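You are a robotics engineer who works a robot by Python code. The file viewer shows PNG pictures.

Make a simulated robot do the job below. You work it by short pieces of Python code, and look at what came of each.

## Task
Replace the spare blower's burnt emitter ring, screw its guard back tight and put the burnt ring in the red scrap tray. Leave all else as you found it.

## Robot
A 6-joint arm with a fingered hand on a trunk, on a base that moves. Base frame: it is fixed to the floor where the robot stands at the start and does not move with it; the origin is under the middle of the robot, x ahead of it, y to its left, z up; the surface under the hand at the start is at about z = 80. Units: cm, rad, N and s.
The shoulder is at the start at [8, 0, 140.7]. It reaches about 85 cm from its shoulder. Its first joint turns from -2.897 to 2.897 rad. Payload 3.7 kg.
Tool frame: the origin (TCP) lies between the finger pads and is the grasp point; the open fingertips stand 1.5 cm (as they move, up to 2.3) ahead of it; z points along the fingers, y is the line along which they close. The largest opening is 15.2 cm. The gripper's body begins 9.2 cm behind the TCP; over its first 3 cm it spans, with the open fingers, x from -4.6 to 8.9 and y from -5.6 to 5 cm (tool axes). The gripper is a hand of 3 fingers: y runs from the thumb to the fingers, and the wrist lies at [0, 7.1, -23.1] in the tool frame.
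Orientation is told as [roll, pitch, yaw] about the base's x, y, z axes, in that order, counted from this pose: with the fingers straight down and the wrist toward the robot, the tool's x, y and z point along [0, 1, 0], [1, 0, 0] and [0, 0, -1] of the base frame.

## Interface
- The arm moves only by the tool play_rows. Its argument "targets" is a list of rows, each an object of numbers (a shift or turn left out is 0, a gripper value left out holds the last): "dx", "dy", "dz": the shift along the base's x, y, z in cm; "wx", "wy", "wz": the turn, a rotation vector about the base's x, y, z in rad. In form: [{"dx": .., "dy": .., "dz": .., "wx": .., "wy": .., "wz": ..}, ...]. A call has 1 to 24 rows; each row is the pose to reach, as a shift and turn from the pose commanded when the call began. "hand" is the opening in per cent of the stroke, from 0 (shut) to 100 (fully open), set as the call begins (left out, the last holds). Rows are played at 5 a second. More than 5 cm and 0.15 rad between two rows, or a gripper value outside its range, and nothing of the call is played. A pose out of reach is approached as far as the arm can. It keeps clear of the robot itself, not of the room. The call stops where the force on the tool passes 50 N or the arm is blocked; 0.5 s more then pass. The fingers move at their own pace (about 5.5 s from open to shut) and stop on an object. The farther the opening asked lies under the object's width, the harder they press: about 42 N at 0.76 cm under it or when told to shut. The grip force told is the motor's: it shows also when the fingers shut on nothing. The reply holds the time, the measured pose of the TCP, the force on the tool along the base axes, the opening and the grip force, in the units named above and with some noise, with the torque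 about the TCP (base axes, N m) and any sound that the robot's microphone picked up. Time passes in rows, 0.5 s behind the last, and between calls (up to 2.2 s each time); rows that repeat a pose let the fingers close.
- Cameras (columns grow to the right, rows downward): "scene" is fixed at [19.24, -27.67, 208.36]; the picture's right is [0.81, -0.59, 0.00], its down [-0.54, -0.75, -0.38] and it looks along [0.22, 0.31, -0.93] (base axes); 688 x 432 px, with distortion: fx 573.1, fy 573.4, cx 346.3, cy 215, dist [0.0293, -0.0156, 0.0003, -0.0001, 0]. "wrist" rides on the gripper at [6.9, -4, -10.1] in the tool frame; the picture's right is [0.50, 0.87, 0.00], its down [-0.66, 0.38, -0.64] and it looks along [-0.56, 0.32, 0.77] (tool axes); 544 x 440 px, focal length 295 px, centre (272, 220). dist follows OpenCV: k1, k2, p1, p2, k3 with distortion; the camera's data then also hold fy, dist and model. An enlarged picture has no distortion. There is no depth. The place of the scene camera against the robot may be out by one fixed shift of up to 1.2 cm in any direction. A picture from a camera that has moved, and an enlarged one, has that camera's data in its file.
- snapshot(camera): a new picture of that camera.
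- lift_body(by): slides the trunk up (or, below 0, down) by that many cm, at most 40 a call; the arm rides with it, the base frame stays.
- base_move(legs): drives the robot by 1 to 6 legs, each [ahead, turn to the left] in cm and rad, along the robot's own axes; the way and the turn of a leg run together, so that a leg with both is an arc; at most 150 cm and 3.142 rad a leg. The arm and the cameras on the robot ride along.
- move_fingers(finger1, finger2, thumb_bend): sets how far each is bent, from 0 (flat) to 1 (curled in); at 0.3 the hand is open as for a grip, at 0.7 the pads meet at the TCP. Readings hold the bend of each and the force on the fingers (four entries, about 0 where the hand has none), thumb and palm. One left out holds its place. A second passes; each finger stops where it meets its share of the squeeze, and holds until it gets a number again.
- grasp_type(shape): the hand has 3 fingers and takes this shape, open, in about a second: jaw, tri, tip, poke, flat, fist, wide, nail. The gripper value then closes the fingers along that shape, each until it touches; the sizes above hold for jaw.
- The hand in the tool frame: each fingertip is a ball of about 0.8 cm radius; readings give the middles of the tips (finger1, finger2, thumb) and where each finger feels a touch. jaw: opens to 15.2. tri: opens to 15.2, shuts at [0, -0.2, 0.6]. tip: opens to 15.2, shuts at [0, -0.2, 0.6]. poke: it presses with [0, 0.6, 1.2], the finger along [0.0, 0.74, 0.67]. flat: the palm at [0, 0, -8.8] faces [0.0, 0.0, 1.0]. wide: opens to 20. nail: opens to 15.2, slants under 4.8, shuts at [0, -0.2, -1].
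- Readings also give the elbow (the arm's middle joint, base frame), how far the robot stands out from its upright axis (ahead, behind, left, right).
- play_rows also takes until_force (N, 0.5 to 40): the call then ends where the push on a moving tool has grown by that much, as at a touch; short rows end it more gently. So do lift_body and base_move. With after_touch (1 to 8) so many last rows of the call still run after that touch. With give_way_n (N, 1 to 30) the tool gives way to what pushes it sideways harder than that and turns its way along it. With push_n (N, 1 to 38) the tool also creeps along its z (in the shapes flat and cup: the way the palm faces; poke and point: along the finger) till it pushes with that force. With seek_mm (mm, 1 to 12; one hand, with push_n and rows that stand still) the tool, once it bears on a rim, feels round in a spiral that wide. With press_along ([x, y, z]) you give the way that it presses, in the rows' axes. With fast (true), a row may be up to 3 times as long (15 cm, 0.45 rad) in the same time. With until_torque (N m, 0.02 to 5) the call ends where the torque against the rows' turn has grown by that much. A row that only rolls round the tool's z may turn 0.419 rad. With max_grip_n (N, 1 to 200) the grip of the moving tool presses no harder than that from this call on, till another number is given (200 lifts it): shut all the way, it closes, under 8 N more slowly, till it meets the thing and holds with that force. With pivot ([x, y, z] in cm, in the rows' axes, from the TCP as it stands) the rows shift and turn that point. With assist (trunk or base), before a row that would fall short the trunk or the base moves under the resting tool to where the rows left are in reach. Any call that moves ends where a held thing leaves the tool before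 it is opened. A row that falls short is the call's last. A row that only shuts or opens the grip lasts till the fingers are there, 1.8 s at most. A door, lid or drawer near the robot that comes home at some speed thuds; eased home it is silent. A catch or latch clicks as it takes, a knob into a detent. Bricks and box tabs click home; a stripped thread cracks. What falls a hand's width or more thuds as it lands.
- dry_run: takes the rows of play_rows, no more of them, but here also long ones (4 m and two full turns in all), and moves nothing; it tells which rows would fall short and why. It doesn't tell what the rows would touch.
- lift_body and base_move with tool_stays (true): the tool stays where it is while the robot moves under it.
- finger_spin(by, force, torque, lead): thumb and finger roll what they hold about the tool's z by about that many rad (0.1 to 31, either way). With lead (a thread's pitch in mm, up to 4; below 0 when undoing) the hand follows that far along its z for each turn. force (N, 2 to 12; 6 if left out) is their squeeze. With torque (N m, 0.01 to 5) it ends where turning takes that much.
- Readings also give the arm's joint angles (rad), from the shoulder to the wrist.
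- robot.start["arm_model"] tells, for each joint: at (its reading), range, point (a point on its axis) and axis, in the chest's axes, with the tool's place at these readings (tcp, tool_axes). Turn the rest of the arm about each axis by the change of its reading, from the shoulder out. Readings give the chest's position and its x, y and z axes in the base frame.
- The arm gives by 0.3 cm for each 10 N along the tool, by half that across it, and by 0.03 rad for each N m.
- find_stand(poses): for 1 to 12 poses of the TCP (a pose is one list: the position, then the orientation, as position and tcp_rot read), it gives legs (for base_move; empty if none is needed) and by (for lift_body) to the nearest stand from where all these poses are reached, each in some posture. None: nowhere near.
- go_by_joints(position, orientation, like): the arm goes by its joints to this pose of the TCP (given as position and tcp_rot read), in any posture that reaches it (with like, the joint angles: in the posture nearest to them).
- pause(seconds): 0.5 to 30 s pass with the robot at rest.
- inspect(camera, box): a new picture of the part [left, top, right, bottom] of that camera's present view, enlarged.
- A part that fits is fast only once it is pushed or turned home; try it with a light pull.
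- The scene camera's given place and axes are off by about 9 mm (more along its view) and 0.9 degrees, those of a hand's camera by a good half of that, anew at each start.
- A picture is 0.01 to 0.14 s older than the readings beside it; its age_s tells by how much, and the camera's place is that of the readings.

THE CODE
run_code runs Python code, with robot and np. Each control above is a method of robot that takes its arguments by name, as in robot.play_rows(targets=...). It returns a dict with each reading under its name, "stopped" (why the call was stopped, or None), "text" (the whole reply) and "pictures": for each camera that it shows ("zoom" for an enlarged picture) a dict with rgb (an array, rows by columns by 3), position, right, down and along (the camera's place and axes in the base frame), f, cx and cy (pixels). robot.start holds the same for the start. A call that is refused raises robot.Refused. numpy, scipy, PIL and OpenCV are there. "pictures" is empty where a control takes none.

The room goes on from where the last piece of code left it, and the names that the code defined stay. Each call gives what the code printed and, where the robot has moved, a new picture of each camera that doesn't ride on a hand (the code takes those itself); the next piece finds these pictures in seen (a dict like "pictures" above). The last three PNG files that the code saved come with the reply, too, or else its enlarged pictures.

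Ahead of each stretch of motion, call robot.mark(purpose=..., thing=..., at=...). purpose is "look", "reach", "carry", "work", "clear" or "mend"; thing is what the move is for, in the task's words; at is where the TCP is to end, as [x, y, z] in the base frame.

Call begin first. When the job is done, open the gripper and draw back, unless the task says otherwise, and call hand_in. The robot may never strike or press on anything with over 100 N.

Request:
begin()

```text
The code runs in /workdir/runs/start0.
t: 0.0
position: [41.77, 42.89, 104.91]
tcp_rot: [-0.001, -0.001, 0.001]
force: [0.6, 0.6, -0.1]
wrist_torque: [0.0, 0.0, -0.01]
finger_gap: 15.17
finger_force: 0.1
shape: jaw
bend: [0.3, 0.3, 0.3]
finger forces: [0.0, 0.0, 0.1, 0.0, 0.0, 0.1]
fingertips: [[7.27, 4.22, 0.61], [-7.27, 4.22, 0.58], [-0.02, -8.39, 0.55]]
joint angles: [-0.813, 1.213, 0.0, 0.335, 0.541, -2.011, 0.93]
elbow: [30.62, 24.19, 131.98]
trunk travel left (down, up): [-76.8, 7.2]
robot x, y, heading: [0.03, 0.43, 0.0]
stands out: [55.0, 26.8, 52.6, 30.4]
chest position: [0.05, 0.02, 140.8]
chest axes: [[1.0, 0.0, 0.0], [0.0, 1.0, -0.0002], [0.0, 0.0002, 1.0]]
at 0 s; pictures: scene
```

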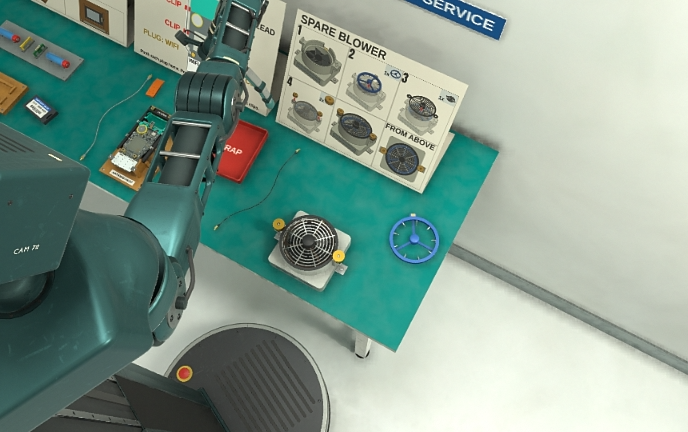

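```python
from PIL import Image
def save(p,name):
    Image.fromarray(np.asarray(p['rgb']).astype('uint8')).save(name)
print(robot.start.keys())
print(robot.start['arm_model'])
r=robot.inspect(camera='scene',box=[270,0,475,200]); save(r['pictures']['zoom'],'a.png')
print({k:v for k,v in r['pictures']['zoom'].items() if k!='rgb'}, r['pictures']['zoom']['rgb'].shape)
r=robot.inspect(camera='scene',box=[255,200,365,300]); save(r['pictures']['zoom'],'b.png'); zb=r['pictures']['zoom']
r=robot.inspect(camera='scene',box=[375,200,455,275]); save(r['pictures']['zoom'],'c.png'); zc=r['pictures']['zoom']
print({k:v for k,v in robot.start['pictures']['scene'].items() if k!='rgb'})
```

```text
dict_keys(['stopped', 'text', 't', 'position', 'tcp_rot', 'force', 'wrist_torque', 'finger_gap', 'finger_force', 'shape', 'bend', 'finger forces', 'fingertips', 'joint angles', 'elbow', 'trunk travel left (down, up)', 'robot x, y, heading', 'stands out', 'chest position', 'chest axes', 'pictures', 'arm_model'])
{'at': [-0.81245, 1.2137, 0.0, 0.33545, 0.54175, -2.0101, 0.93044], 'range': [[-2.86234, 2.86234], [-1.15192, 2.16421], [0.0, 0.0], [0.03491, 2.56563], [-2.86234, 2.86234], [-2.00713, 0.95993], [-3.00197, 3.00197]], 'point': [[8.0, -0.02, 9.83], [8.0, -0.02, 0.01], [14.59, 6.94, -3.57], [30.83, 24.08, -8.64], [36.53, 30.11, -12.32], [48.77, 43.02, -12.7], [44.27, 43.03, -18.07]], 'axis': [[0.0, 0.0002, -1.0], [0.726, -0.6877, -0.0001], [0.0, 0.0, 0.0], [0.726, -0.6877, -0.0001], [0.6875, 0.7258, -0.0215], [0.6144, -0.5973, -0.5156], [-0.6427, 0.0002, -0.7661]], 'slides': [False, False, False, False, False, False, False], 'tcp': [41.7, 43.03, -35.76], 'tool_axes': [[0.0, 1.0, 0.0003], [1.0, 0.0, 0.0001], [0.0001, 0.0003, -1.0]]}
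{'position': array([ 19.24, -27.67, 208.36]), 'right': array([ 0.8097, -0.5869,  0.    ]), 'down': array([-0.543 , -0.7491, -0.3795]), 'along': array([ 0.2227,  0.3073, -0.9252]), 'f': 1246.6, 'cx': 287.0, 'cy': 465.7, 'age_s': 0.046} (433, 688, 3)
{'position': array([ 19.24, -27.67, 208.36]), 'right': array([ 0.8097, -0.5869,  0.    ]), 'down': array([-0.543 , -0.7491, -0.3795]), 'along': array([ 0.2227,  0.3073, -0.9252]), 'f': 573.1, 'cx': 346.3, 'cy': 215.0, 'fy': 573.4, 'dist': array([ 0.0293, -0.0156,  0.0003, -0.0001,  0.    ]), 'model': 'radial', 'age_s': 0.046}
at 0 s; pictures: a.png, b.png, c.png
```

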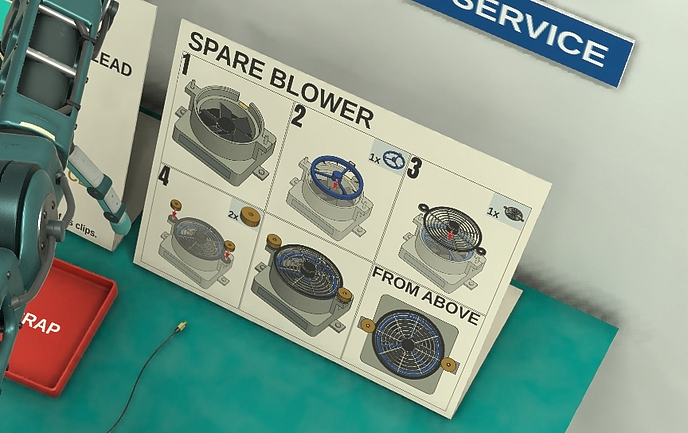

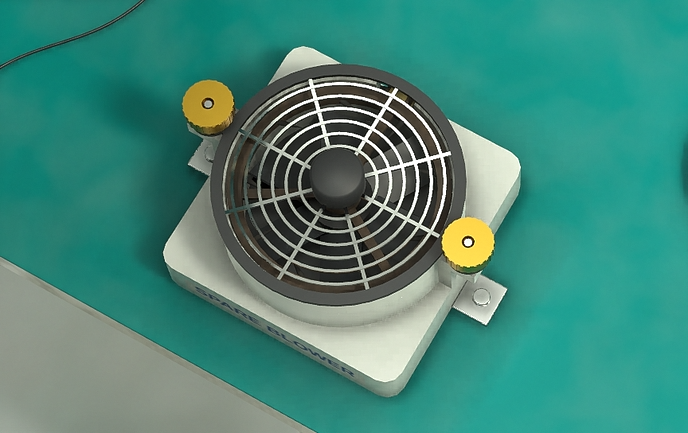

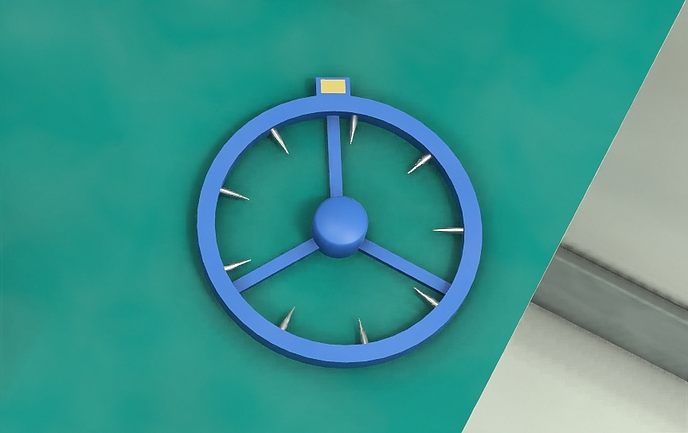

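```python
def zoom(cam,box,name=None):
    r=robot.inspect(camera=cam,box=box); p=r['pictures']['zoom']
    if name: save(p,name)
    return p
zoom('scene',[285,20,400,115],'a.png')
zoom('scene',[375,68,465,190],'b.png')
zoom('scene',[275,70,390,170],'c.png')
```

```text
at 0 s; pictures: a.png, b.png, c.png
```

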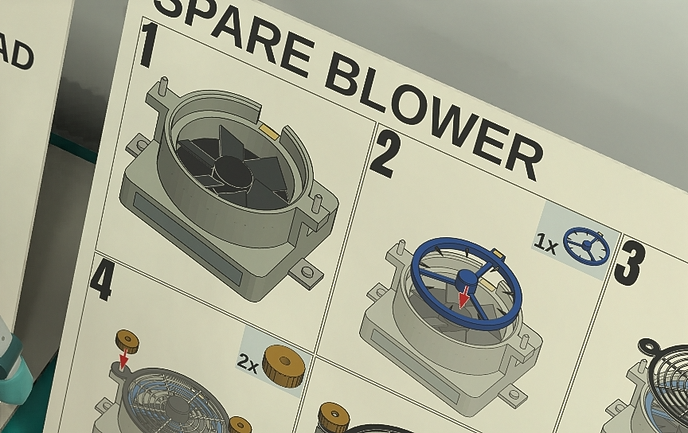

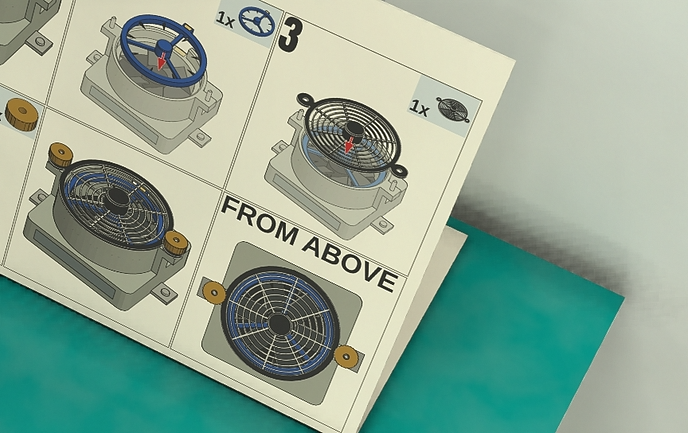

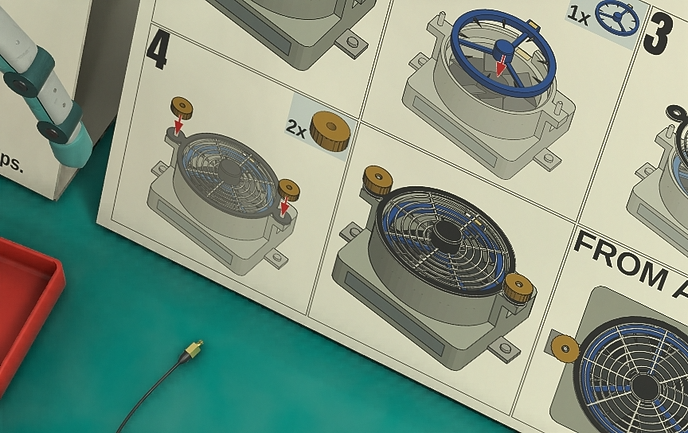

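```python
zoom('scene',[288,30,348,90],'a.png')
zoom('scene',[340,58,400,118],'b.png')
r=robot.snapshot(camera='wrist'); save(r['pictures']['wrist'],'c.png'); w0=r['pictures']['wrist']
print({k:v for k,v in w0.items() if k!='rgb'})
```

```text
{'position': array([ 37.7 ,  49.93, 115.18]), 'right': array([ 8.664e-01,  4.994e-01, -5.000e-04]), 'down': array([ 0.3817, -0.6613,  0.6457]), 'along': array([ 0.3222, -0.5596, -0.7636]), 'f': 294.6, 'cx': 272.0, 'cy': 220.0, 'age_s': 0.026}
at 0 s; pictures: a.png, b.png, c.png
```

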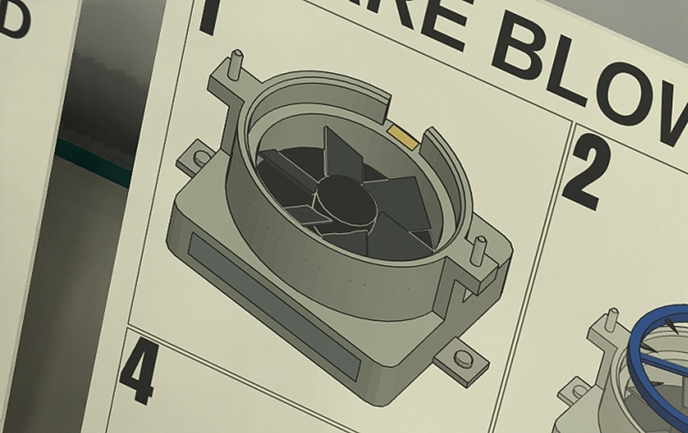

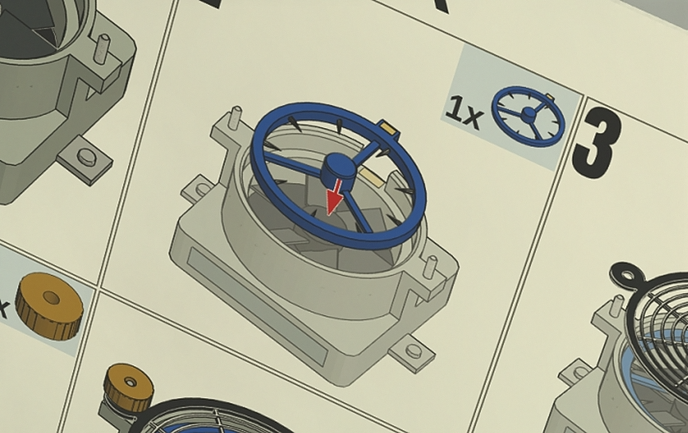

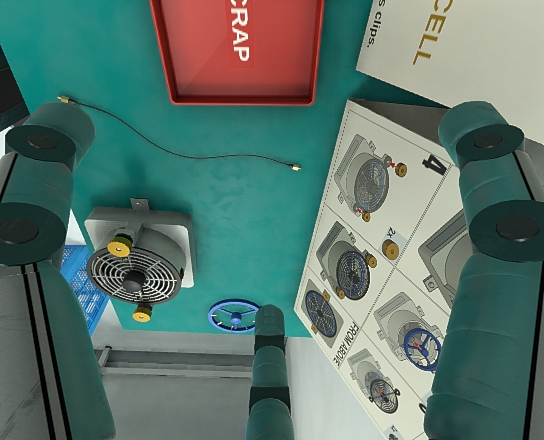

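```python
import cv2
from scipy.spatial.transform import Rotation as Rot
from scipy.optimize import least_squares
np.set_printoptions(precision=3,suppress=True)
def ray(p,u,v):
    if 'dist' in p:
        K=np.array([[p['f'],0,p['cx']],[0,p.get('fy',p['f']),p['cy']],[0,0,1]])
        x,y=cv2.undistortPoints(np.array([[[u,v]]],float),K,np.array(p['dist']))[0,0]
    else:
        x=(u-p['cx'])/p['f']; y=(v-p['cy'])/p['f']
    d=np.array(p['along'])+x*np.array(p['right'])+y*np.array(p['down'])
    return np.array(p['position'],float),d/np.linalg.norm(d)
def onz(p,u,v,z):
    o,d=ray(p,u,v); return o+d*(z-o[2])/d[2]
def proj(p,P):
    q=np.array(P,float)-p['position']; z=q@p['along']
    x=q@p['right']/z; y=q@p['down']/z
    if 'dist' in p:
        k1,k2,p1,p2,k3=p['dist']; r2=x*x+y*y; s=1+k1*r2+k2*r2*r2
        x,y=x*s+2*p1*x*y+p2*(r2+2*x*x), y*s+p1*(r2+2*y*y)+2*p2*x*y
    return np.stack([p['cx']+p['f']*x,p['cy']+p.get('fy',p['f'])*y],-1)
def tri(obs):
    A=np.zeros((3,3));b=np.zeros(3)
    R=[ray(*o) for o in obs]
    for o,d in R:
        M=np.eye(3)-np.outer(d,d);A+=M;b+=M@o
    X=np.linalg.solve(A,b)
    return X,[float(np.round(np.linalg.norm(np.cross(X-o,d)),2)) for o,d in R]
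wb=zoom('wrist',[70,190,210,330],'a.png')
wr=zoom('wrist',[195,280,285,350],'b.png')
ws=zoom('scene',[190,105,310,240],'c.png')
for n,uv in dict(nutL=(208,103),nutR=(468,242),hub=(338,173)).items():
    print(n,[onz(zb,*uv,z) for z in (80,85,88)])
print(onz(zc,341,222,82),onz(zc,333,87,81))
```

```text
nutL [array([35.63 , 22.666, 80.   ]), array([34.992, 20.705, 85.   ]), array([34.609, 19.529, 88.   ])]
nutR [array([42.587,  7.625, 80.   ]), array([41.678,  6.25 , 85.   ]), array([41.132,  5.425, 88.   ])]
hub [array([39.131, 15.037, 80.   ]), array([38.357, 13.373, 85.   ]), array([37.892, 12.375, 88.   ])]
[59.106  0.112 82.   ] [62.871  5.199 81.   ]
at 0 s; pictures: a.png, b.png, c.png
```

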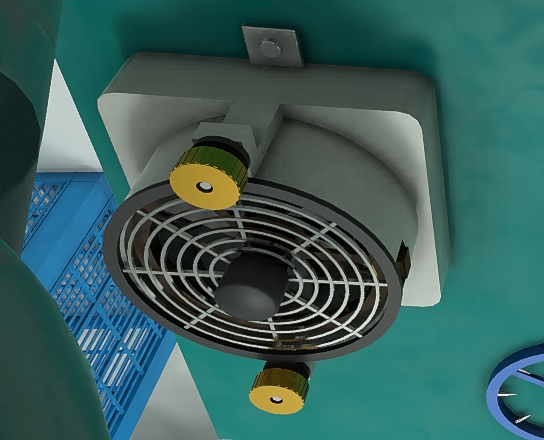

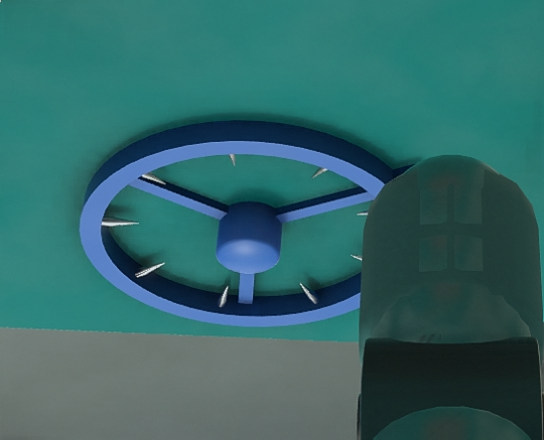

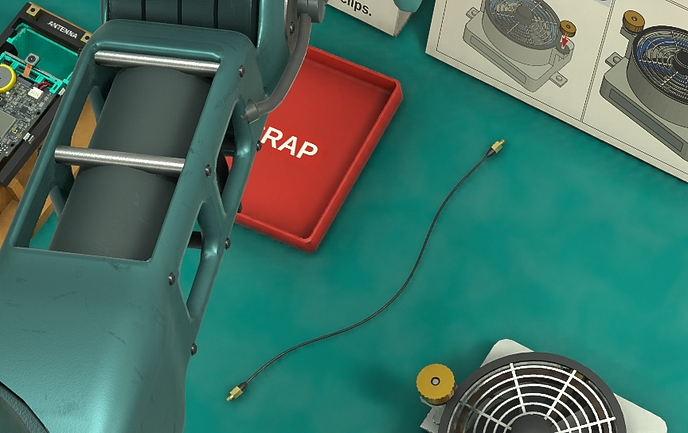

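```python
print('nutL',tri([(zb,208,103),(wb,205,186)]))
print('nutR',tri([(zb,468,242),(wb,276,399)]))
print('hub',tri([(zb,338,172),(wb,245,299)]))
print('ring hub',tri([(zc,341,221),(wr,248,252)]))
print('foot screw',tri([(zb,211,152),(wb,269,48)]))
print('lead end',tri([(ws,497,146),(w0,297,168)]))
print('lead end2',tri([(ws,235,393),(w0,63,99)]))
print('tray',tri([(ws,314,243),(w0,172,103)]),tri([(ws,401,86),(w0,313,104)]))
s0=robot.start['pictures']['scene']
for uv in [(396,351),(499,152),(200,240),(277,121),(422,193),(455,134)]:
    print(uv,onz(s0,*uv,80))
print('card top',tri([(s0,297,9),(w0,444,106)]))
for z in (95,100,105,110):print(onz(s0,297,9,z),onz(s0,467,84,z))
```

```text
nutL (array([34.39, 18.58, 90.39]), [0.09, 0.09])
nutR (array([40.635,  4.791, 90.302]), [0.08, 0.08])
hub (array([37.508, 11.729, 90.088]), [0.09, 0.09])
ring hub (array([58.503, -0.154, 83.045]), [0.29, 0.29])
foot screw (array([33.983, 19.163, 82.598]), [0.12, 0.12])
lead end (array([49.859, 35.115, 82.715]), [0.01, 0.01])
lead end2 (array([23.12 , 29.481, 82.324]), [0.23, 0.23])
tray (array([33.894, 35.683, 84.015]), [0.03, 0.03]) (array([46.463, 42.989, 84.43 ]), [0.07, 0.07])
(396, 351) [ 40.012 -17.657  80.   ]
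(499, 152) [91.515  6.237 80.   ]
(200, 240) [18.258 30.157 80.   ]
(277, 121) [51.042 46.822 80.   ]
(422, 193) [68.634  8.773 80.   ]
(455, 134) [85.898 16.776 80.   ]
card top (array([ 57.43 ,  51.722, 100.979]), [8.71, 8.71])
[69.179 62.209 95.   ] [89.061 20.276 95.   ]
[ 66.976  58.245 100.   ] [ 85.981  18.161 100.   ]
[ 64.774  54.28  105.   ] [ 82.902  16.046 105.   ]
[ 62.571  50.316 110.   ] [ 79.822  13.932 110.   ]
at 0 s; pictures: none, as the robot has not moved
```

```python
AM=robot.start['arm_model']
R0=np.array([[0,1,0],[1,0,0],[0,0,-1]],float).T
def toolR(rpy): return Rot.from_euler('xyz',rpy).as_matrix()@R0
def fk(q,chest=np.array([0.05,0.02,140.8])):
    R=np.eye(3);t=np.zeros(3);pts=[]
    for i in range(7):
        a=np.array(AM['axis'][i]);p=np.array(AM['point'][i])
        pts.append(R@p+t+chest)
        if np.linalg.norm(a)<.5: continue
        Ri=Rot.from_rotvec(a/np.linalg.norm(a)*(q[i]-AM['at'][i])).as_matrix()
        t=t+R@(p-Ri@p);R=R@Ri
    return R@np.array(AM['tcp'])+t+chest,R@np.array(AM['tool_axes']).T,pts
lo=np.array([r[0] for r in AM['range']]);hi=np.array([r[1] for r in AM['range']])
def ik(P,yaw,q0=None,chest=np.array([0.05,0.02,140.8])):
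    q0=np.array(AM['at'] if q0 is None else q0);Rt=toolR([0,0,yaw])
    def f(q):
        p,R,_=fk(q,chest);return np.r_[p-P,30*Rot.from_matrix(R@Rt.T).as_rotvec(),q[2]]
    s=least_squares(f,q0);return s.x,np.linalg.norm(s.fun)
for n,P in dict(nutL=[34.4,18.6,90],nutLup=[34.4,18.6,97],nutR=[40.6,4.8,90],ring=[58.5,0,83],ringup=[58.5,0,93],tray=[37,45,85]).items():
    print(n)
    for yaw in (-1.5,-1,-.5,0,.5,1,1.5,2):
        q,e=ik(np.array(P),yaw,[-.5,1,0,1,0,-1.5,0.5+(-yaw)*0.5])
        m=np.minimum(q-lo,hi-q);m[2]=9
        print('  ',yaw,q,round(e,2),'margin',round(m.min(),2))
```

```text
nutL
   -1.5 [-0.406  0.003 -0.     1.944  0.655 -1.656  2.062] 0.0 margin 0.35
   -1 [-0.397  0.102 -0.     1.824  0.75  -1.951  1.678] 0.0 margin 0.06
   -0.5 [-0.437  0.194  0.     1.702  0.709 -2.222  1.285] 0.0 margin -0.21
   0 [-0.508  0.261 -0.     1.606  0.503 -2.436  0.799] 0.0 margin -0.43
   0.5 [-0.594  0.292 -0.     1.561  0.108 -2.546  0.161] 0.0 margin -0.54
   1 [-0.683  0.28   0.     1.578 -0.343 -2.503 -0.526] 0.0 margin -0.5
   1.5 [-0.763  0.229 -0.     1.653 -0.638 -2.329 -1.079] 0.0 margin -0.32
   2 [-0.819  0.146 -0.     1.767 -0.749 -2.08  -1.504] 0.0 margin -0.07
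nutLup
   -1.5 [-0.406  0.081 -0.     2.137  0.688 -1.868  2.233] 0.0 margin 0.14
   -1 [-0.397  0.173 -0.     2.013  0.845 -2.133  1.887] 0.0 margin -0.13
   -0.5 [-0.437  0.258 -0.     1.89   0.873 -2.4    1.527] 0.0 margin -0.39
   0 [-0.508  0.32   0.     1.795  0.708 -2.641  1.047] 0.0 margin -0.63
   0.5 [-0.594  0.347  0.     1.75   0.175 -2.789  0.237] 0.0 margin -0.78
   1 [-0.683  0.337 -0.     1.767 -0.521 -2.728 -0.73 ] 0.0 margin -0.72
   1.5 [-0.763  0.29   0.     1.841 -0.829 -2.515 -1.332] 0.0 margin -0.51
   2 [-0.819  0.214  0.     1.955 -0.876 -2.256 -1.729] 0.0 margin -0.25
nutR
   -1.5 [ 0.068  0.114  0.     1.809  0.746 -1.927  1.701] 0.0 margin 0.08
   -1 [ 0.032  0.207  0.     1.684  0.713 -2.198  1.309] 0.0 margin -0.19
   -0.5 [-0.036  0.277  0.     1.583  0.518 -2.416  0.83 ] 0.0 margin -0.41
   0 [-0.12   0.311  0.     1.532  0.135 -2.533  0.204] 0.0 margin -0.53
   0.5 [-0.208  0.302 -0.     1.546 -0.315 -2.501 -0.481] 0.0 margin -0.49
   1 [-0.287  0.252  0.     1.62  -0.621 -2.335 -1.045] 0.0 margin -0.33
   1.5 [-0.344  0.17   0.     1.735 -0.745 -2.09  -1.478] 0.0 margin -0.08
   2 [-0.362  0.072  0.     1.862 -0.72  -1.805 -1.859] 0.0 margin 0.2
ring
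   -1.5 [ 0.136  0.871  0.     0.235  0.703 -1.323  1.107] 1.12 margin 0.2
   -1 [ 0.107  0.893  0.     0.235  0.523 -1.546  0.764] 3.22 margin 0.2
   -0.5 [ 0.058  0.908  0.     0.235  0.281 -1.692  0.395] 4.65 margin 0.2
   0 [ 0.     0.914  0.     0.235 -0.    -1.744 -0.   ] 5.15 margin 0.2
   0.5 [-0.058  0.908 -0.     0.235 -0.281 -1.692 -0.395] 4.65 margin 0.2
   1 [-0.106  0.893 -0.     0.235 -0.523 -1.546 -0.764] 3.22 margin 0.2
   1.5 [-0.136  0.871  0.     0.235 -0.703 -1.323 -1.107] 1.11 margin 0.2
   2 [-0.134  0.646  0.     0.685 -0.721 -1.199 -1.639] 0.0 margin 0.65
ringup
   -1.5 [ 0.138  0.717 -0.     0.936  0.696 -1.768  1.463] 0.0 margin 0.24
   -1 [ 0.109  0.904  0.     0.555  0.555 -1.893  0.952] 0.0 margin 0.11
   -0.5 [ 0.06   1.056  0.     0.235  0.295 -1.906  0.449] 0.95 margin 0.1
   0 [ 0.     1.061  0.     0.235 -0.    -1.963 -0.   ] 1.49 margin 0.04
   0.5 [-0.06   1.056  0.     0.235 -0.295 -1.906 -0.449] 0.94 margin 0.1
   1 [-0.109  0.903 -0.     0.557 -0.555 -1.893 -0.952] 0.0 margin 0.11
   1.5 [-0.137  0.717  0.     0.937 -0.696 -1.768 -1.464] 0.0 margin 0.24
   2 [-0.134  0.579  0.     1.197 -0.663 -1.544 -1.927] 0.0 margin 0.46
tray
   -1.5 [-0.911  0.615  0.     0.824  0.552 -0.958  2.199] 0.0 margin 0.79
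   -1 [-0.872  0.843  0.     0.36   0.759 -1.1    1.55 ] 0.0 margin 0.33
   -0.5 [-0.872  0.92  -0.     0.235  0.699 -1.335  1.136] 2.32 margin 0.2
   0 [-0.899  0.941  0.     0.235  0.525 -1.561  0.785] 4.47 margin 0.2
   0.5 [-0.944  0.955  0.     0.235  0.284 -1.711  0.406] 5.93 margin 0.2
   1 [-0.999  0.961  0.     0.235 -0.001 -1.764 -0.001] 6.45 margin 0.2
   1.5 [-1.054  0.955 -0.     0.235 -0.285 -1.71  -0.408] 5.93 margin 0.2
   2 [-1.099  0.94   0.     0.235 -0.526 -1.56  -0.787] 4.46 margin 0.2
at 0 s; pictures: none, as the robot has not moved
```

```python
for ch in (140.8,136):
  print('chest',ch)
  for n,P in dict(nutL=[34.4,18.6,90],nutLup=[34.4,18.6,99],nutR=[40.6,4.8,90],nutRup=[40.6,4.8,99],ring=[58.5,0,83],ringup=[58.5,0,95],tray=[37,45,84],park=[42,-8,82]).items():
    s=''
    for yaw in (-1.2,-1.5,-1.8,-2.1,-2.4,-2.7,-3):
        q,e=ik(np.array(P),yaw,[-.4,0.2,0,1.7,0.6,-1.4,2.2],chest=np.array([0.05,0.02,ch]))
        m=np.minimum(q-lo,hi-q);m[2]=9
        s+=f' {yaw}:{m.min():.2f}(j{m.argmin()}){"!" if e>.1 else ""}'
    print(n,s)
print(robot.dry_run(targets=[dict(dx=-7.4,dy=-24.3,dz=-6,wz=-1.8),dict(dx=-7.4,dy=-24.3,dz=-15,wz=-1.8)])['text'])
```

```text
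chest 140.8
nutL  -1.2:0.17(j5) -1.5:0.35(j5) -1.8:0.52(j5) -2.1:0.37(j6) -2.4:0.02(j6) -2.7:-0.35(j6) -3:-0.70(j6)
nutLup  -1.2:-0.07(j5) -1.5:0.08(j5) -1.8:0.21(j5) -2.1:0.25(j6) -2.4:-0.02(j6) -2.7:-0.30(j6) -3:-0.57(j6)
nutR  -1.2:-0.09(j5) -1.5:0.08(j5) -1.8:0.26(j5) -2.1:0.43(j5) -2.4:0.55(j6) -2.7:0.22(j6) -3:-0.14(j6)
nutRup  -1.2:-0.31(j5) -1.5:-0.15(j5) -1.8:0.00(j5) -2.1:0.15(j5) -2.4:0.27(j5) -2.7:0.13(j6) -3:-0.14(j6)
ring  -1.2:0.20(j3)! -1.5:0.20(j3)! -1.8:0.42(j3) -2.1:0.72(j3) -2.4:0.89(j3) -2.7:0.53(j6) -3:0.09(j6)
ringup  -1.2:0.07(j5) -1.5:0.18(j5) -1.8:0.31(j5) -2.1:0.45(j5) -2.4:0.58(j5) -2.7:0.35(j6) -3:0.02(j6)
tray  -1.2:0.50(j3) -1.5:0.72(j3) -1.8:0.41(j6) -2.1:-0.07(j6) -2.4:-0.56(j6) -2.7:-1.00(j6) -3:-1.39(j6)
park  -1.2:0.00(j5) -1.5:0.13(j5) -1.8:0.28(j5) -2.1:0.46(j5) -2.4:0.65(j5) -2.7:0.77(j6) -3:0.41(j6)
chest 136
nutL  -1.2:0.04(j5) -1.5:0.21(j5) -1.8:0.36(j5) -2.1:0.31(j6) -2.4:-0.00(j6) -2.7:-0.33(j6) -3:-0.63(j6)
nutLup  -1.2:-0.19(j5) -1.5:-0.07(j5) -1.8:0.04(j5) -2.1:0.12(j5) -2.4:-0.04(j6) -2.7:-0.27(j6) -3:-0.49(j6)
nutR  -1.2:-0.21(j5) -1.5:-0.05(j5) -1.8:0.12(j5) -2.1:0.28(j5) -2.4:0.42(j5) -2.7:0.17(j6) -3:-0.14(j6)
nutRup  -1.2:-0.40(j5) -1.5:-0.26(j5) -1.8:-0.13(j5) -2.1:-0.01(j5) -2.4:0.09(j5) -2.7:0.08(j6) -3:-0.14(j6)
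ring  -1.2:0.20(j3)! -1.5:0.43(j5) -1.8:0.53(j5) -2.1:0.67(j5) -2.4:0.79(j6) -2.7:0.44(j6) -3:0.05(j6)
ringup  -1.2:-0.07(j5) -1.5:0.06(j5) -1.8:0.19(j5) -2.1:0.33(j5) -2.4:0.45(j5) -2.7:0.30(j6) -3:0.00(j6)
tray  -1.2:0.77(j5) -1.5:0.70(j6) -1.8:0.33(j6) -2.1:-0.08(j6) -2.4:-0.49(j6) -2.7:-0.88(j6) -3:-1.22(j6)
park  -1.2:-0.16(j5) -1.5:-0.02(j5) -1.8:0.15(j5) -2.1:0.32(j5) -2.4:0.50(j5) -2.7:0.67(j5) -3:0.34(j6)
would fall short: row 1, 2 (row 1: joint 5 at its end (1 is at the shoulder); short by 26.0 cm and 1.798 rad; another posture of the arm reaches the last pose; with assist the robot looks for a place from which the rows are in reach)
fingertips at the last pose, as now bent (base frame): [[40.5, 13.0, 89.4], [26.2, 16.3, 89.4], [36.2, 26.9, 89.4]]
at 0 s; pictures: scene
```

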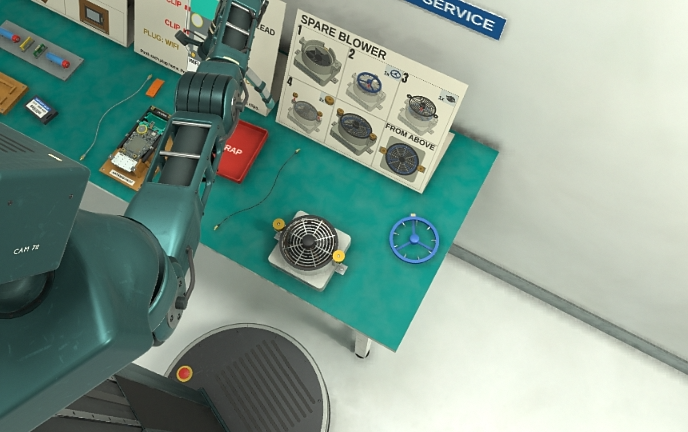

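```python
last=robot.start
def upd(r,show=True):
    global last
    last=r
    if show:
        print('t',r['t'],'pos',r['position'],'rot',r['tcp_rot'],'F',r['force'],'T',r['wrist_torque'],'gap',r['finger_gap'],'gf',r['finger_force'],'ff',r['finger forces'],'stopped',r['stopped'])
        print('  tips',r['fingertips'],'q',r['joint angles'],'chest',r['chest position'])
        known=('t:','position','tcp_rot','force:','wrist_torque','finger_gap','finger_force','shape','bend','finger forces','fingertips','joint angles','elbow','trunk travel','robot x','stands out','chest ')
        for l in r['text'].splitlines():
            if not l.startswith(known): print('  |',l)
    return r
from scipy.interpolate import PchipInterpolator
def mkrows(wps,step=3.0,rstep=0.12,ease=True,start=None):
    # wps: [x,y,z,yaw]; smooth path from the present pose
    p0=np.array(last['position'],float) if start is None else np.array(start[:3],float)
    rpy=np.array(last['tcp_rot'],float) if start is None else np.array([0,0,start[3]])
    W=np.array([np.r_[p0,rpy[2]]]+[list(w) for w in wps],float)
    d=np.maximum(np.linalg.norm(np.diff(W[:,:3],axis=0),axis=1)/step,abs(np.diff(W[:,3]))/rstep)+1e-6
    s=np.r_[0,np.cumsum(d)]
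    C=PchipInterpolator(s,W)(np.linspace(0,s[-1],600))
    d=np.maximum(np.linalg.norm(np.diff(C[:,:3],axis=0),axis=1)/step,abs(np.diff(C[:,3]))/rstep)+1e-9
    s=np.r_[0,np.cumsum(d)]
    n=max(1,int(np.ceil(s[-1]+(1 if ease else 0))))
    w=np.ones(n)
    if ease and n>2: w[0]=w[-1]=.5
    u=np.cumsum(w)/w.sum()
    P=np.array([np.interp(u*s[-1],s,C[:,k]) for k in range(4)]).T
    Rs=Rot.from_euler('xyz',rpy)
    rows=[]
    for a,p in zip(u,P):
        rv=(Rot.from_euler('xyz',[rpy[0]*(1-a),rpy[1]*(1-a),p[3]])*Rs.inv()).as_rotvec()
        dd=p[:3]-p0
        rows.append(dict(dx=float(dd[0]),dy=float(dd[1]),dz=float(dd[2]),wx=float(rv[0]),wy=float(rv[1]),wz=float(rv[2])))
    return rows,P
def margins(P):
    q=np.array(last['joint angles']);out=[]
    for p in P:
        q,e=ik(p[:3],p[3],q,chest=np.array(last['chest position']))
        m=np.minimum(q-lo,hi-q);m[2]=9;out.append(round(float(m.min()),2) if e<.1 else -9)
    return out
def check(wps,**k):
    rows,P=mkrows(wps,**k);print(len(rows),'rows; margins',margins(P));print(robot.dry_run(targets=rows)['text'])
def go(wps,step=3.0,rstep=0.12,ease=True,extra=0,**k):
    rows,P=mkrows(wps,step,rstep,ease)
    return upd(robot.play_rows(targets=rows+[rows[-1]]*extra,**k))
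check([[39,33,101.5,-0.8],[34.4,18.6,96.5,-1.4]])
```

```text
14 rows; margins [-0.07, -0.11, -0.12, -0.11, -0.1, -0.08, -0.06, -0.03, -0.01, 0.02, 0.04, 0.07, 0.09, 0.1]
would fall short: row 1, 2, 3, 4, 5, 6, 7, 8, 9, 10, 11, 12, 13, 14 (row 1: joint 5 at its end (1 is at the shoulder); short by 0.4 cm and 0.035 rad; another posture of the arm reaches the last pose; with assist the robot looks for a place from which the rows are in reach)
fingertips at the last pose, as now bent (base frame): [[42.2, 15.9, 96.0], [27.8, 13.4, 95.9], [32.9, 27.0, 96.0]]
at 0 s; pictures: scene
```

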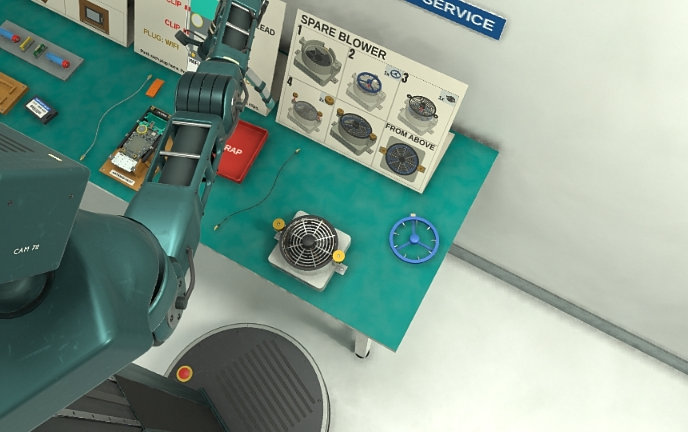

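```python
wp=[[41.7,41.5,103.8,-0.4],[39.5,34,100.5,-1.0],[34.4,18.6,96.5,-1.4]]
check(wp,rstep=0.14)
```

```text
14 rows; margins [-0.04, -0.05, -0.03, -0.0, 0.02, 0.05, 0.08, 0.1, 0.12, 0.12, 0.13, 0.12, 0.11, 0.1]
would fall short: row 2, 3, 4, 5, 6 (row 2: joint 5 at its end (1 is at the shoulder); short by 0.6 cm and 0.14 rad; another posture of the arm reaches the last pose; with assist the robot looks for a place from which the rows are in reach)
fingertips at the last pose, as now bent (base frame): [[42.2, 15.9, 96.0], [27.8, 13.4, 95.9], [32.9, 27.0, 96.0]]
at 0 s; pictures: scene
```

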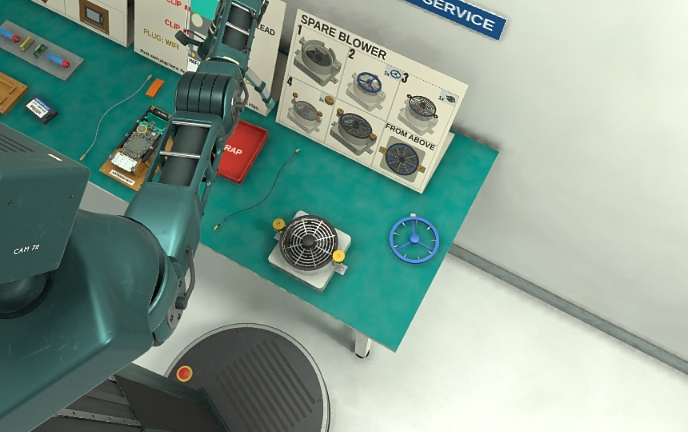

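```python
for wp in ([[41.9,42.8,102.3,-0.35],[39.5,34,99,-1.0],[34.4,18.6,96.5,-1.4]],[[41.8,42.5,101.5,-0.3],[39.5,34,98,-0.95],[34.4,18.6,96.5,-1.4]]):
    check(wp,rstep=0.14)
```

```text
14 rows; margins [-0.01, 0.02, 0.06, 0.09, 0.1, 0.11, 0.13, 0.14, 0.14, 0.15, 0.14, 0.13, 0.11, 0.1]
every row is in reach
fingertips at the last pose, as now bent (base frame): [[42.2, 15.9, 96.0], [27.8, 13.4, 95.9], [32.9, 27.0, 96.0]]
14 rows; margins [-0.0, 0.03, 0.07, 0.09, 0.1, 0.11, 0.13, 0.14, 0.15, 0.15, 0.14, 0.13, 0.11, 0.1]
every row is in reach
fingertips at the last pose, as now bent (base frame): [[42.2, 15.9, 96.0], [27.8, 13.4, 95.9], [32.9, 27.0, 96.0]]
at 0 s; pictures: scene
```

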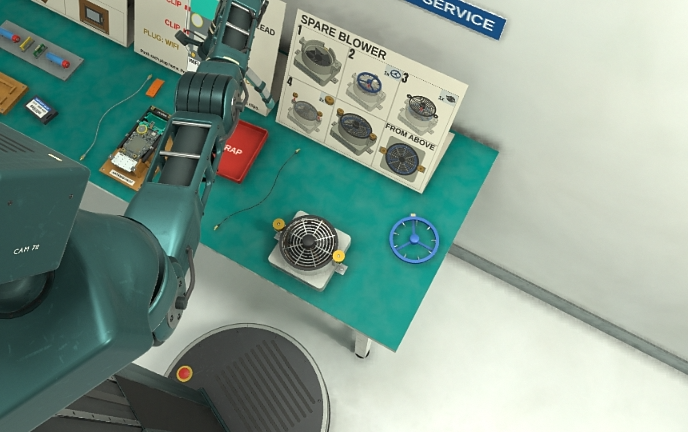

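```python
robot.mark(purpose='reach',thing="left thumb nut of the spare blower's guard",at=[34.4,18.6,96.5])
upd(robot.grasp_type(shape='tip'))
go([[41.9,42.8,102.3,-0.35],[39.5,34,99,-1.0],[34.4,18.6,96.5,-1.4]],rstep=0.14,hand=40)
def snap(name=None,cam='wrist'):
    p=robot.snapshot(camera=cam)['pictures'][cam]
    if name: save(p,name)
    return p
w1=snap('a.png')
```

```text
t 0.9 pos [41.77, 42.89, 104.91] rot [-0.001, -0.001, 0.001] F [-0.5, 0.1, 0.0] T [0.02, 0.02, -0.02] gap 15.17 gf 0.0 ff [0.1, 0.1, 0.0, 0.1, 0.0, 0.1] stopped None
  tips [[7.27, 4.22, 0.61], [-7.27, 4.22, 0.58], [-0.02, -8.39, 0.55]] q [-0.813, 1.213, 0.0, 0.335, 0.541, -2.011, 0.93] chest [0.06, 0.02, 140.8]
t 4.2 pos [34.44, 18.76, 96.57] rot [0.003, -0.003, -1.402] F [-0.2, 0.6, -0.6] T [0.0, 0.01, -0.01] gap 6.11 gf 0.1 ff [0.0, 0.1, 0.0, 0.0, 0.0, 0.1] stopped None
  tips [[3.46, 1.9, 0.55], [-3.35, 1.84, 0.61], [0.03, -3.89, 0.64]] q [-0.405, 0.096, 0.0, 2.101, 0.721, -1.902, 2.155] chest [0.05, 0.01, 140.8]
  | joints allow a turn about the tool's z of: [0.873, -0.175]
at 4 s; pictures: scene, a.png
```

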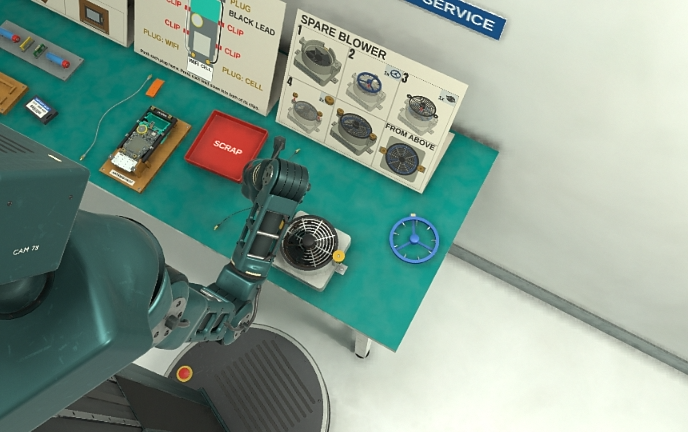

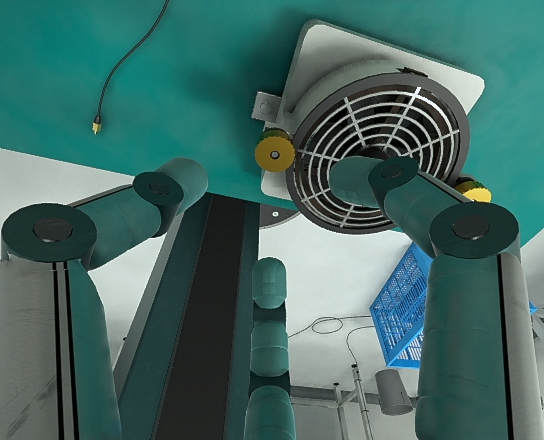

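```python
w1a=zoom('wrist',[235,85,335,185],'a.png')
w1b=zoom('wrist',[245,10,505,240],'b.png')
s1=zoom('scene',[175,100,285,195],'c.png')
print(proj(w1,[34.39,18.58,90.39]))
```

```text
[273.652 150.227]
at 4 s; pictures: a.png, b.png, c.png
```

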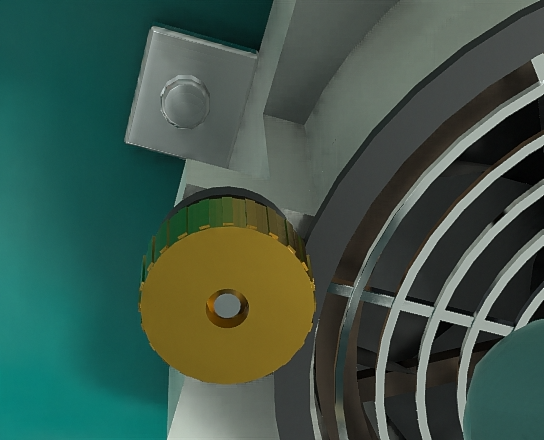

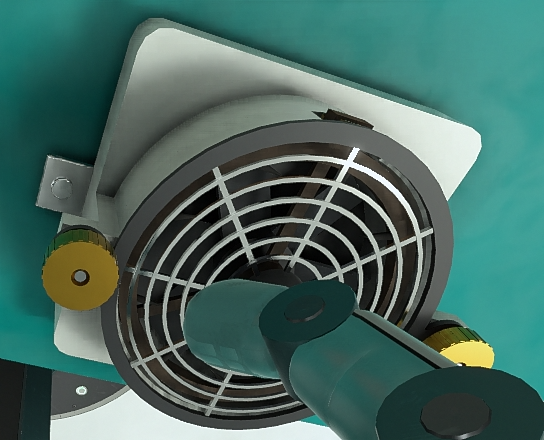

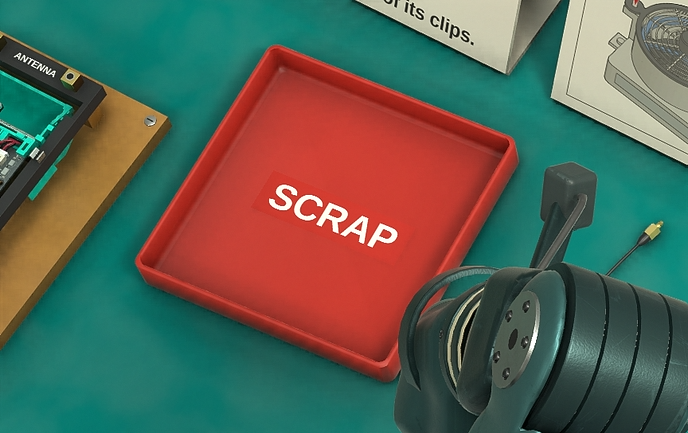

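```python
OBS={
'nutL':[(zb,208,103),(wb,205,186),(w1a,227.3,307.5)],
'nutR':[(zb,468,242),(wb,276,399)],
'fs':[(wb,269,48),(w1a,184,104)],
'fc1':[(wb,295,29),(w1a,153,27)],
'fc2':[(wb,243,26),(w1a,125,143),(zb,188,165)],
'le2':[(ws,235,393),(w0,63,99),(w1,96,128)],
'le1':[(ws,497,146),(w0,297,168)],
's69':[(zb,311,80),(w1b,216,168),(wb,335,224)],
's24':[(zb,396,89),(w1b,357,148),(wb,387,276)],
's-21':[(zb,450,154),(w1b,431,231),(wb,360,337)],
's159':[(zb,227,212),(w1b,133,366),(wb,137,212)],
's204':[(zb,279,279),(w1b,210,414),(wb,124,271)],
's249':[(zb,366,288),(wb,185,326)],
'rhub':[(zc,341,221),(wr,248,252)],
'tr1':[(ws,314,243),(w0,172,103)],'tr2':[(ws,401,86),(w0,313,104)],
}
KNOWN=[]  # (pic,u,v,P,sigma_cm)
ZC={}     # name:(z,sigma)
def isscene(p): return abs(p['position'][2]-208.36)<.1
CAL=np.zeros(12)
def cor(p,c=None):
    c=CAL if c is None else c
    k=c[:6] if isscene(p) else c[6:]
    A=np.array([p['right'],p['down'],p['along']],float).T
    B=A@Rot.from_rotvec(k[3:]).as_matrix()
    q=dict(p);q['position']=np.array(p['position'])+A@k[:3];q['right'],q['down'],q['along']=B.T
    return q
def bundle():
    global CAL,PT
    names=list(OBS);X0=np.array([tri(OBS[n])[0] for n in names])
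    sig=np.r_[.6,.6,.9,[.009]*3,.3,.3,.4,[.0055]*3]
    def f(x):
        c=x[:12];X=x[12:].reshape(-1,3);r=list(c/sig)
        for n,P in zip(names,X):
            for p,u,v in OBS[n]:
                s=np.hypot(1.2,p['f']*(0.0002 if isscene(p) else 0.002))
                r+=list((proj(cor(p,c),P)-[u,v])/s)
            if n in ZC: r.append((P[2]-ZC[n][0])/ZC[n][1])
        for p,u,v,P,s in KNOWN:
            r+=list((proj(cor(p,c),P)-[u,v])/(s*p['f']/np.linalg.norm(P-p['position'])))
        return np.array(r)
    s=least_squares(f,np.r_[CAL,X0.ravel()],loss='soft_l1',f_scale=2)
    CAL=s.x[:12];PT=dict(zip(names,s.x[12:].reshape(-1,3)))
    sd=np.sqrt(np.diag(np.linalg.inv(s.jac.T@s.jac)))
    print('cal',CAL,'\nsd',sd[:12],'rms',np.sqrt(np.mean(s.fun**2)),'max',abs(s.fun).max())
    for i,n in enumerate(names):print(n,PT[n],sd[12+3*i:15+3*i])
bundle()
def tipsW(r): return np.array(r['position'])+np.array(r['fingertips'])@toolR(r['tcp_rot']).T
def overlay(p,pts,name,rad=0.8,scale=2):
    im=cv2.resize(np.asarray(p['rgb']).astype('uint8'),None,fx=scale,fy=scale,interpolation=cv2.INTER_CUBIC)
    for q,col in ((p,(255,0,0)),(cor(p),(255,255,0))):
        for P in pts:
            d=P-q['position'];L=np.linalg.norm(d);d/=L;a=np.cross(d,[1,.3,0]);a/=np.linalg.norm(a);b=np.cross(d,a)
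            t=np.linspace(0,6.283,40)[:,None]
            uv=proj(q,P+rad*(np.cos(t)*a+np.sin(t)*b))*scale
            cv2.polylines(im,[uv.round().astype('int32')],True,col,1)
    Image.fromarray(im).save(name)
r1=last
overlay(w1,tipsW(r1),'a.png');overlay(w0,tipsW(robot.start),'b.png')
```

```text
cal [ 0.075  0.475 -0.358 -0.003  0.003  0.006  0.077 -0.286 -0.461  0.006
  0.009  0.004] 
sd [0.498 0.565 0.799 0.004 0.004 0.006 0.19  0.283 0.325 0.004 0.005 0.004] rms 0.6025174736288093 max 2.6433482569645963
nutL [34.376 18.111 89.309] [0.125 0.147 0.468]
nutR [40.73   4.15  89.253] [0.197 0.24  0.494]
fs [34.064 18.749 81.145] [0.127 0.155 0.53 ]
fc1 [34.73  20.04  80.748] [0.122 0.145 0.527]
fc2 [32.599 19.086 80.739] [0.121 0.137 0.519]
le2 [22.919 29.387 80.88 ] [0.111 0.102 0.518]
le1 [50.42  35.05  80.791] [0.224 0.195 0.587]
s69 [39.607 16.634 87.755] [0.149 0.169 0.485]
s24 [42.914 13.589 87.564] [0.174 0.194 0.487]
s-21 [43.047  9.019 87.634] [0.189 0.219 0.483]
s159 [32.023 13.193 87.722] [0.14  0.172 0.477]
s204 [32.189  8.65  87.658] [0.159 0.199 0.479]
s249 [35.424  5.657 87.687] [0.178 0.222 0.495]
rhub [59.002 -0.877 81.742] [0.305 0.325 0.558]
tr1 [33.984 35.67  82.302] [0.14  0.139 0.555]
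tr2 [47.049 43.263 82.145] [0.214 0.181 0.594]
at 4 s; pictures: a.png, b.png
```

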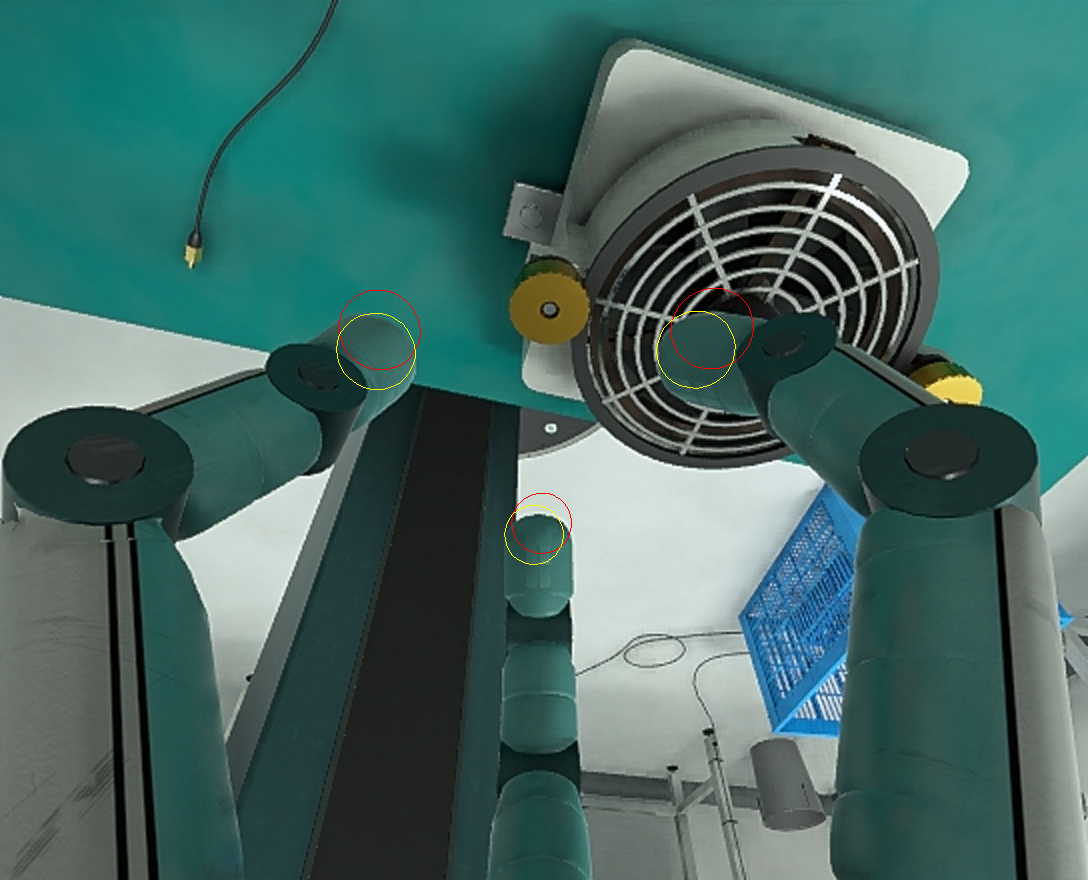

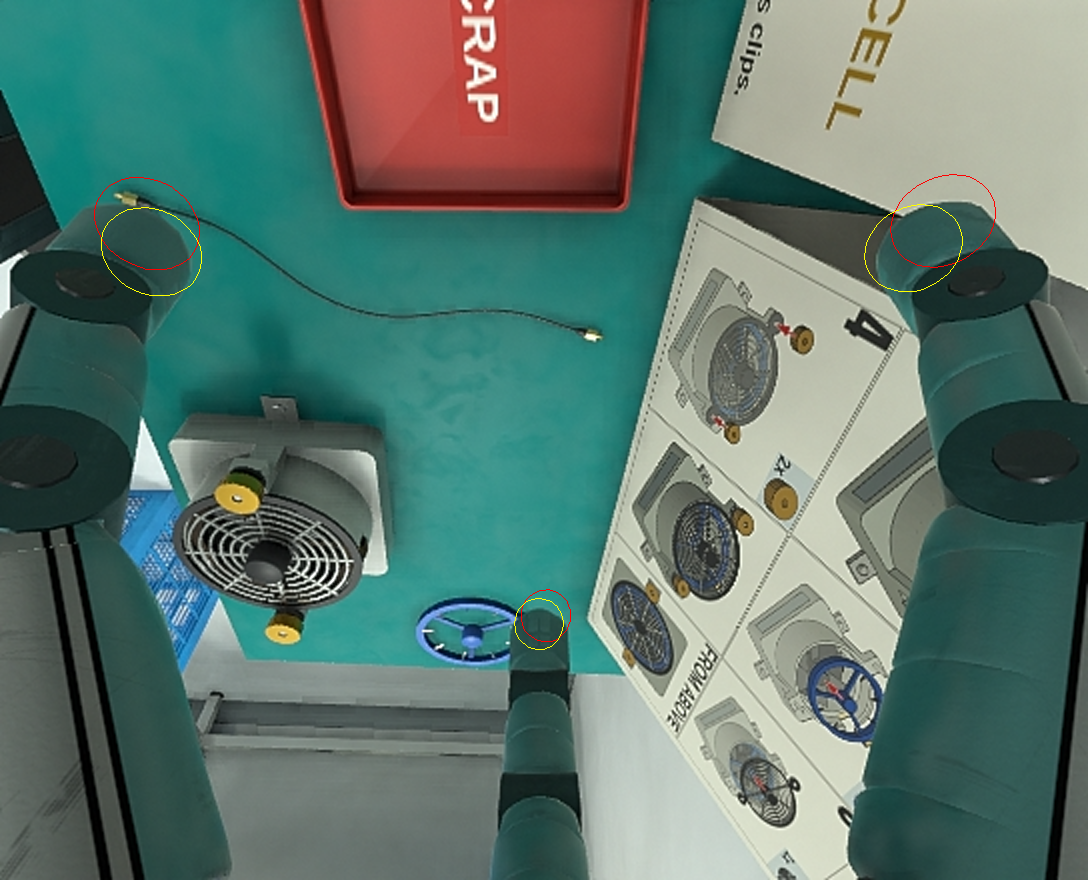

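```python
T1=tipsW(r1);T0=tipsW(robot.start)
KNOWN=[(w1,697/2,353/2,T1[0],.12),(w1,539/2,545/2,T1[1],.12),(w1,377/2,354/2,T1[2],.12),(w0,924/2,250/2,T0[0],.2),(w0,540/2,634/2,T0[1],.15),(w0,150/2,250/2,T0[2],.2)]
bundle()
n=PT['nutL']
robot.mark(purpose='reach',thing="left thumb nut of the guard",at=[float(n[0]),float(n[1]),89.3])
r2=go([[n[0],n[1],92,-1.3]],step=1.5,hand=29)
w2=snap('a.png')
w2a=zoom('wrist',[215,100,345,230],'b.png')
w2b=zoom('wrist',[270,10,544,270],'c.png')
```

```text
cal [ 0.046  0.498 -0.026 -0.003  0.003  0.008  0.017 -0.403 -0.202  0.008
  0.009  0.005] 
sd [0.478 0.565 0.656 0.004 0.004 0.005 0.077 0.077 0.11  0.003 0.003 0.004] rms 0.6028755893500768 max 2.735428757148693
nutL [34.32  18.142 89.042] [0.071 0.086 0.177]
nutR [40.664  4.192 88.94 ] [0.118 0.168 0.223]
fs [34.016 18.791 80.89 ] [0.084 0.108 0.271]
fc1 [34.682 20.08  80.496] [0.078 0.099 0.265]
fc2 [32.546 19.122 80.462] [0.076 0.085 0.235]
le2 [22.884 29.414 80.631] [0.103 0.085 0.247]
le1 [50.358 35.037 80.527] [0.164 0.163 0.335]
s69 [39.543 16.661 87.476] [0.074 0.11  0.199]
s24 [42.847 13.613 87.279] [0.088 0.135 0.204]
s-21 [42.977  9.047 87.343] [0.099 0.157 0.193]
s159 [31.968 13.232 87.442] [0.09  0.109 0.189]
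s204 [32.13   8.695 87.368] [0.103 0.131 0.192]
s249 [35.361  5.702 87.385] [0.113 0.15  0.222]
rhub [58.92  -0.854 81.395] [0.183 0.246 0.298]
tr1 [33.938 35.668 82.072] [0.119 0.129 0.304]
tr2 [46.995 43.238 81.899] [0.166 0.147 0.346]
t 5.7 pos [34.33, 18.09, 91.9] rot [-0.002, 0.008, -1.296] F [-0.1, 0.6, 0.3] T [-0.03, 0.0, -0.04] gap 4.34 gf 0.0 ff [0.0, 0.0, 0.1, 0.1, 0.0, 0.0] stopped None
  tips [[2.55, 1.52, 0.63], [-2.56, 1.49, 0.55], [0.03, -2.98, 0.64]] q [-0.375, 0.052, 0.0, 1.965, 0.735, -1.845, 1.944] chest [0.05, 0.0, 140.8]
  | joints allow a turn about the tool's z of: [1.047, -0.175]
at 6 s; pictures: scene, a.png, b.png, c.png
```

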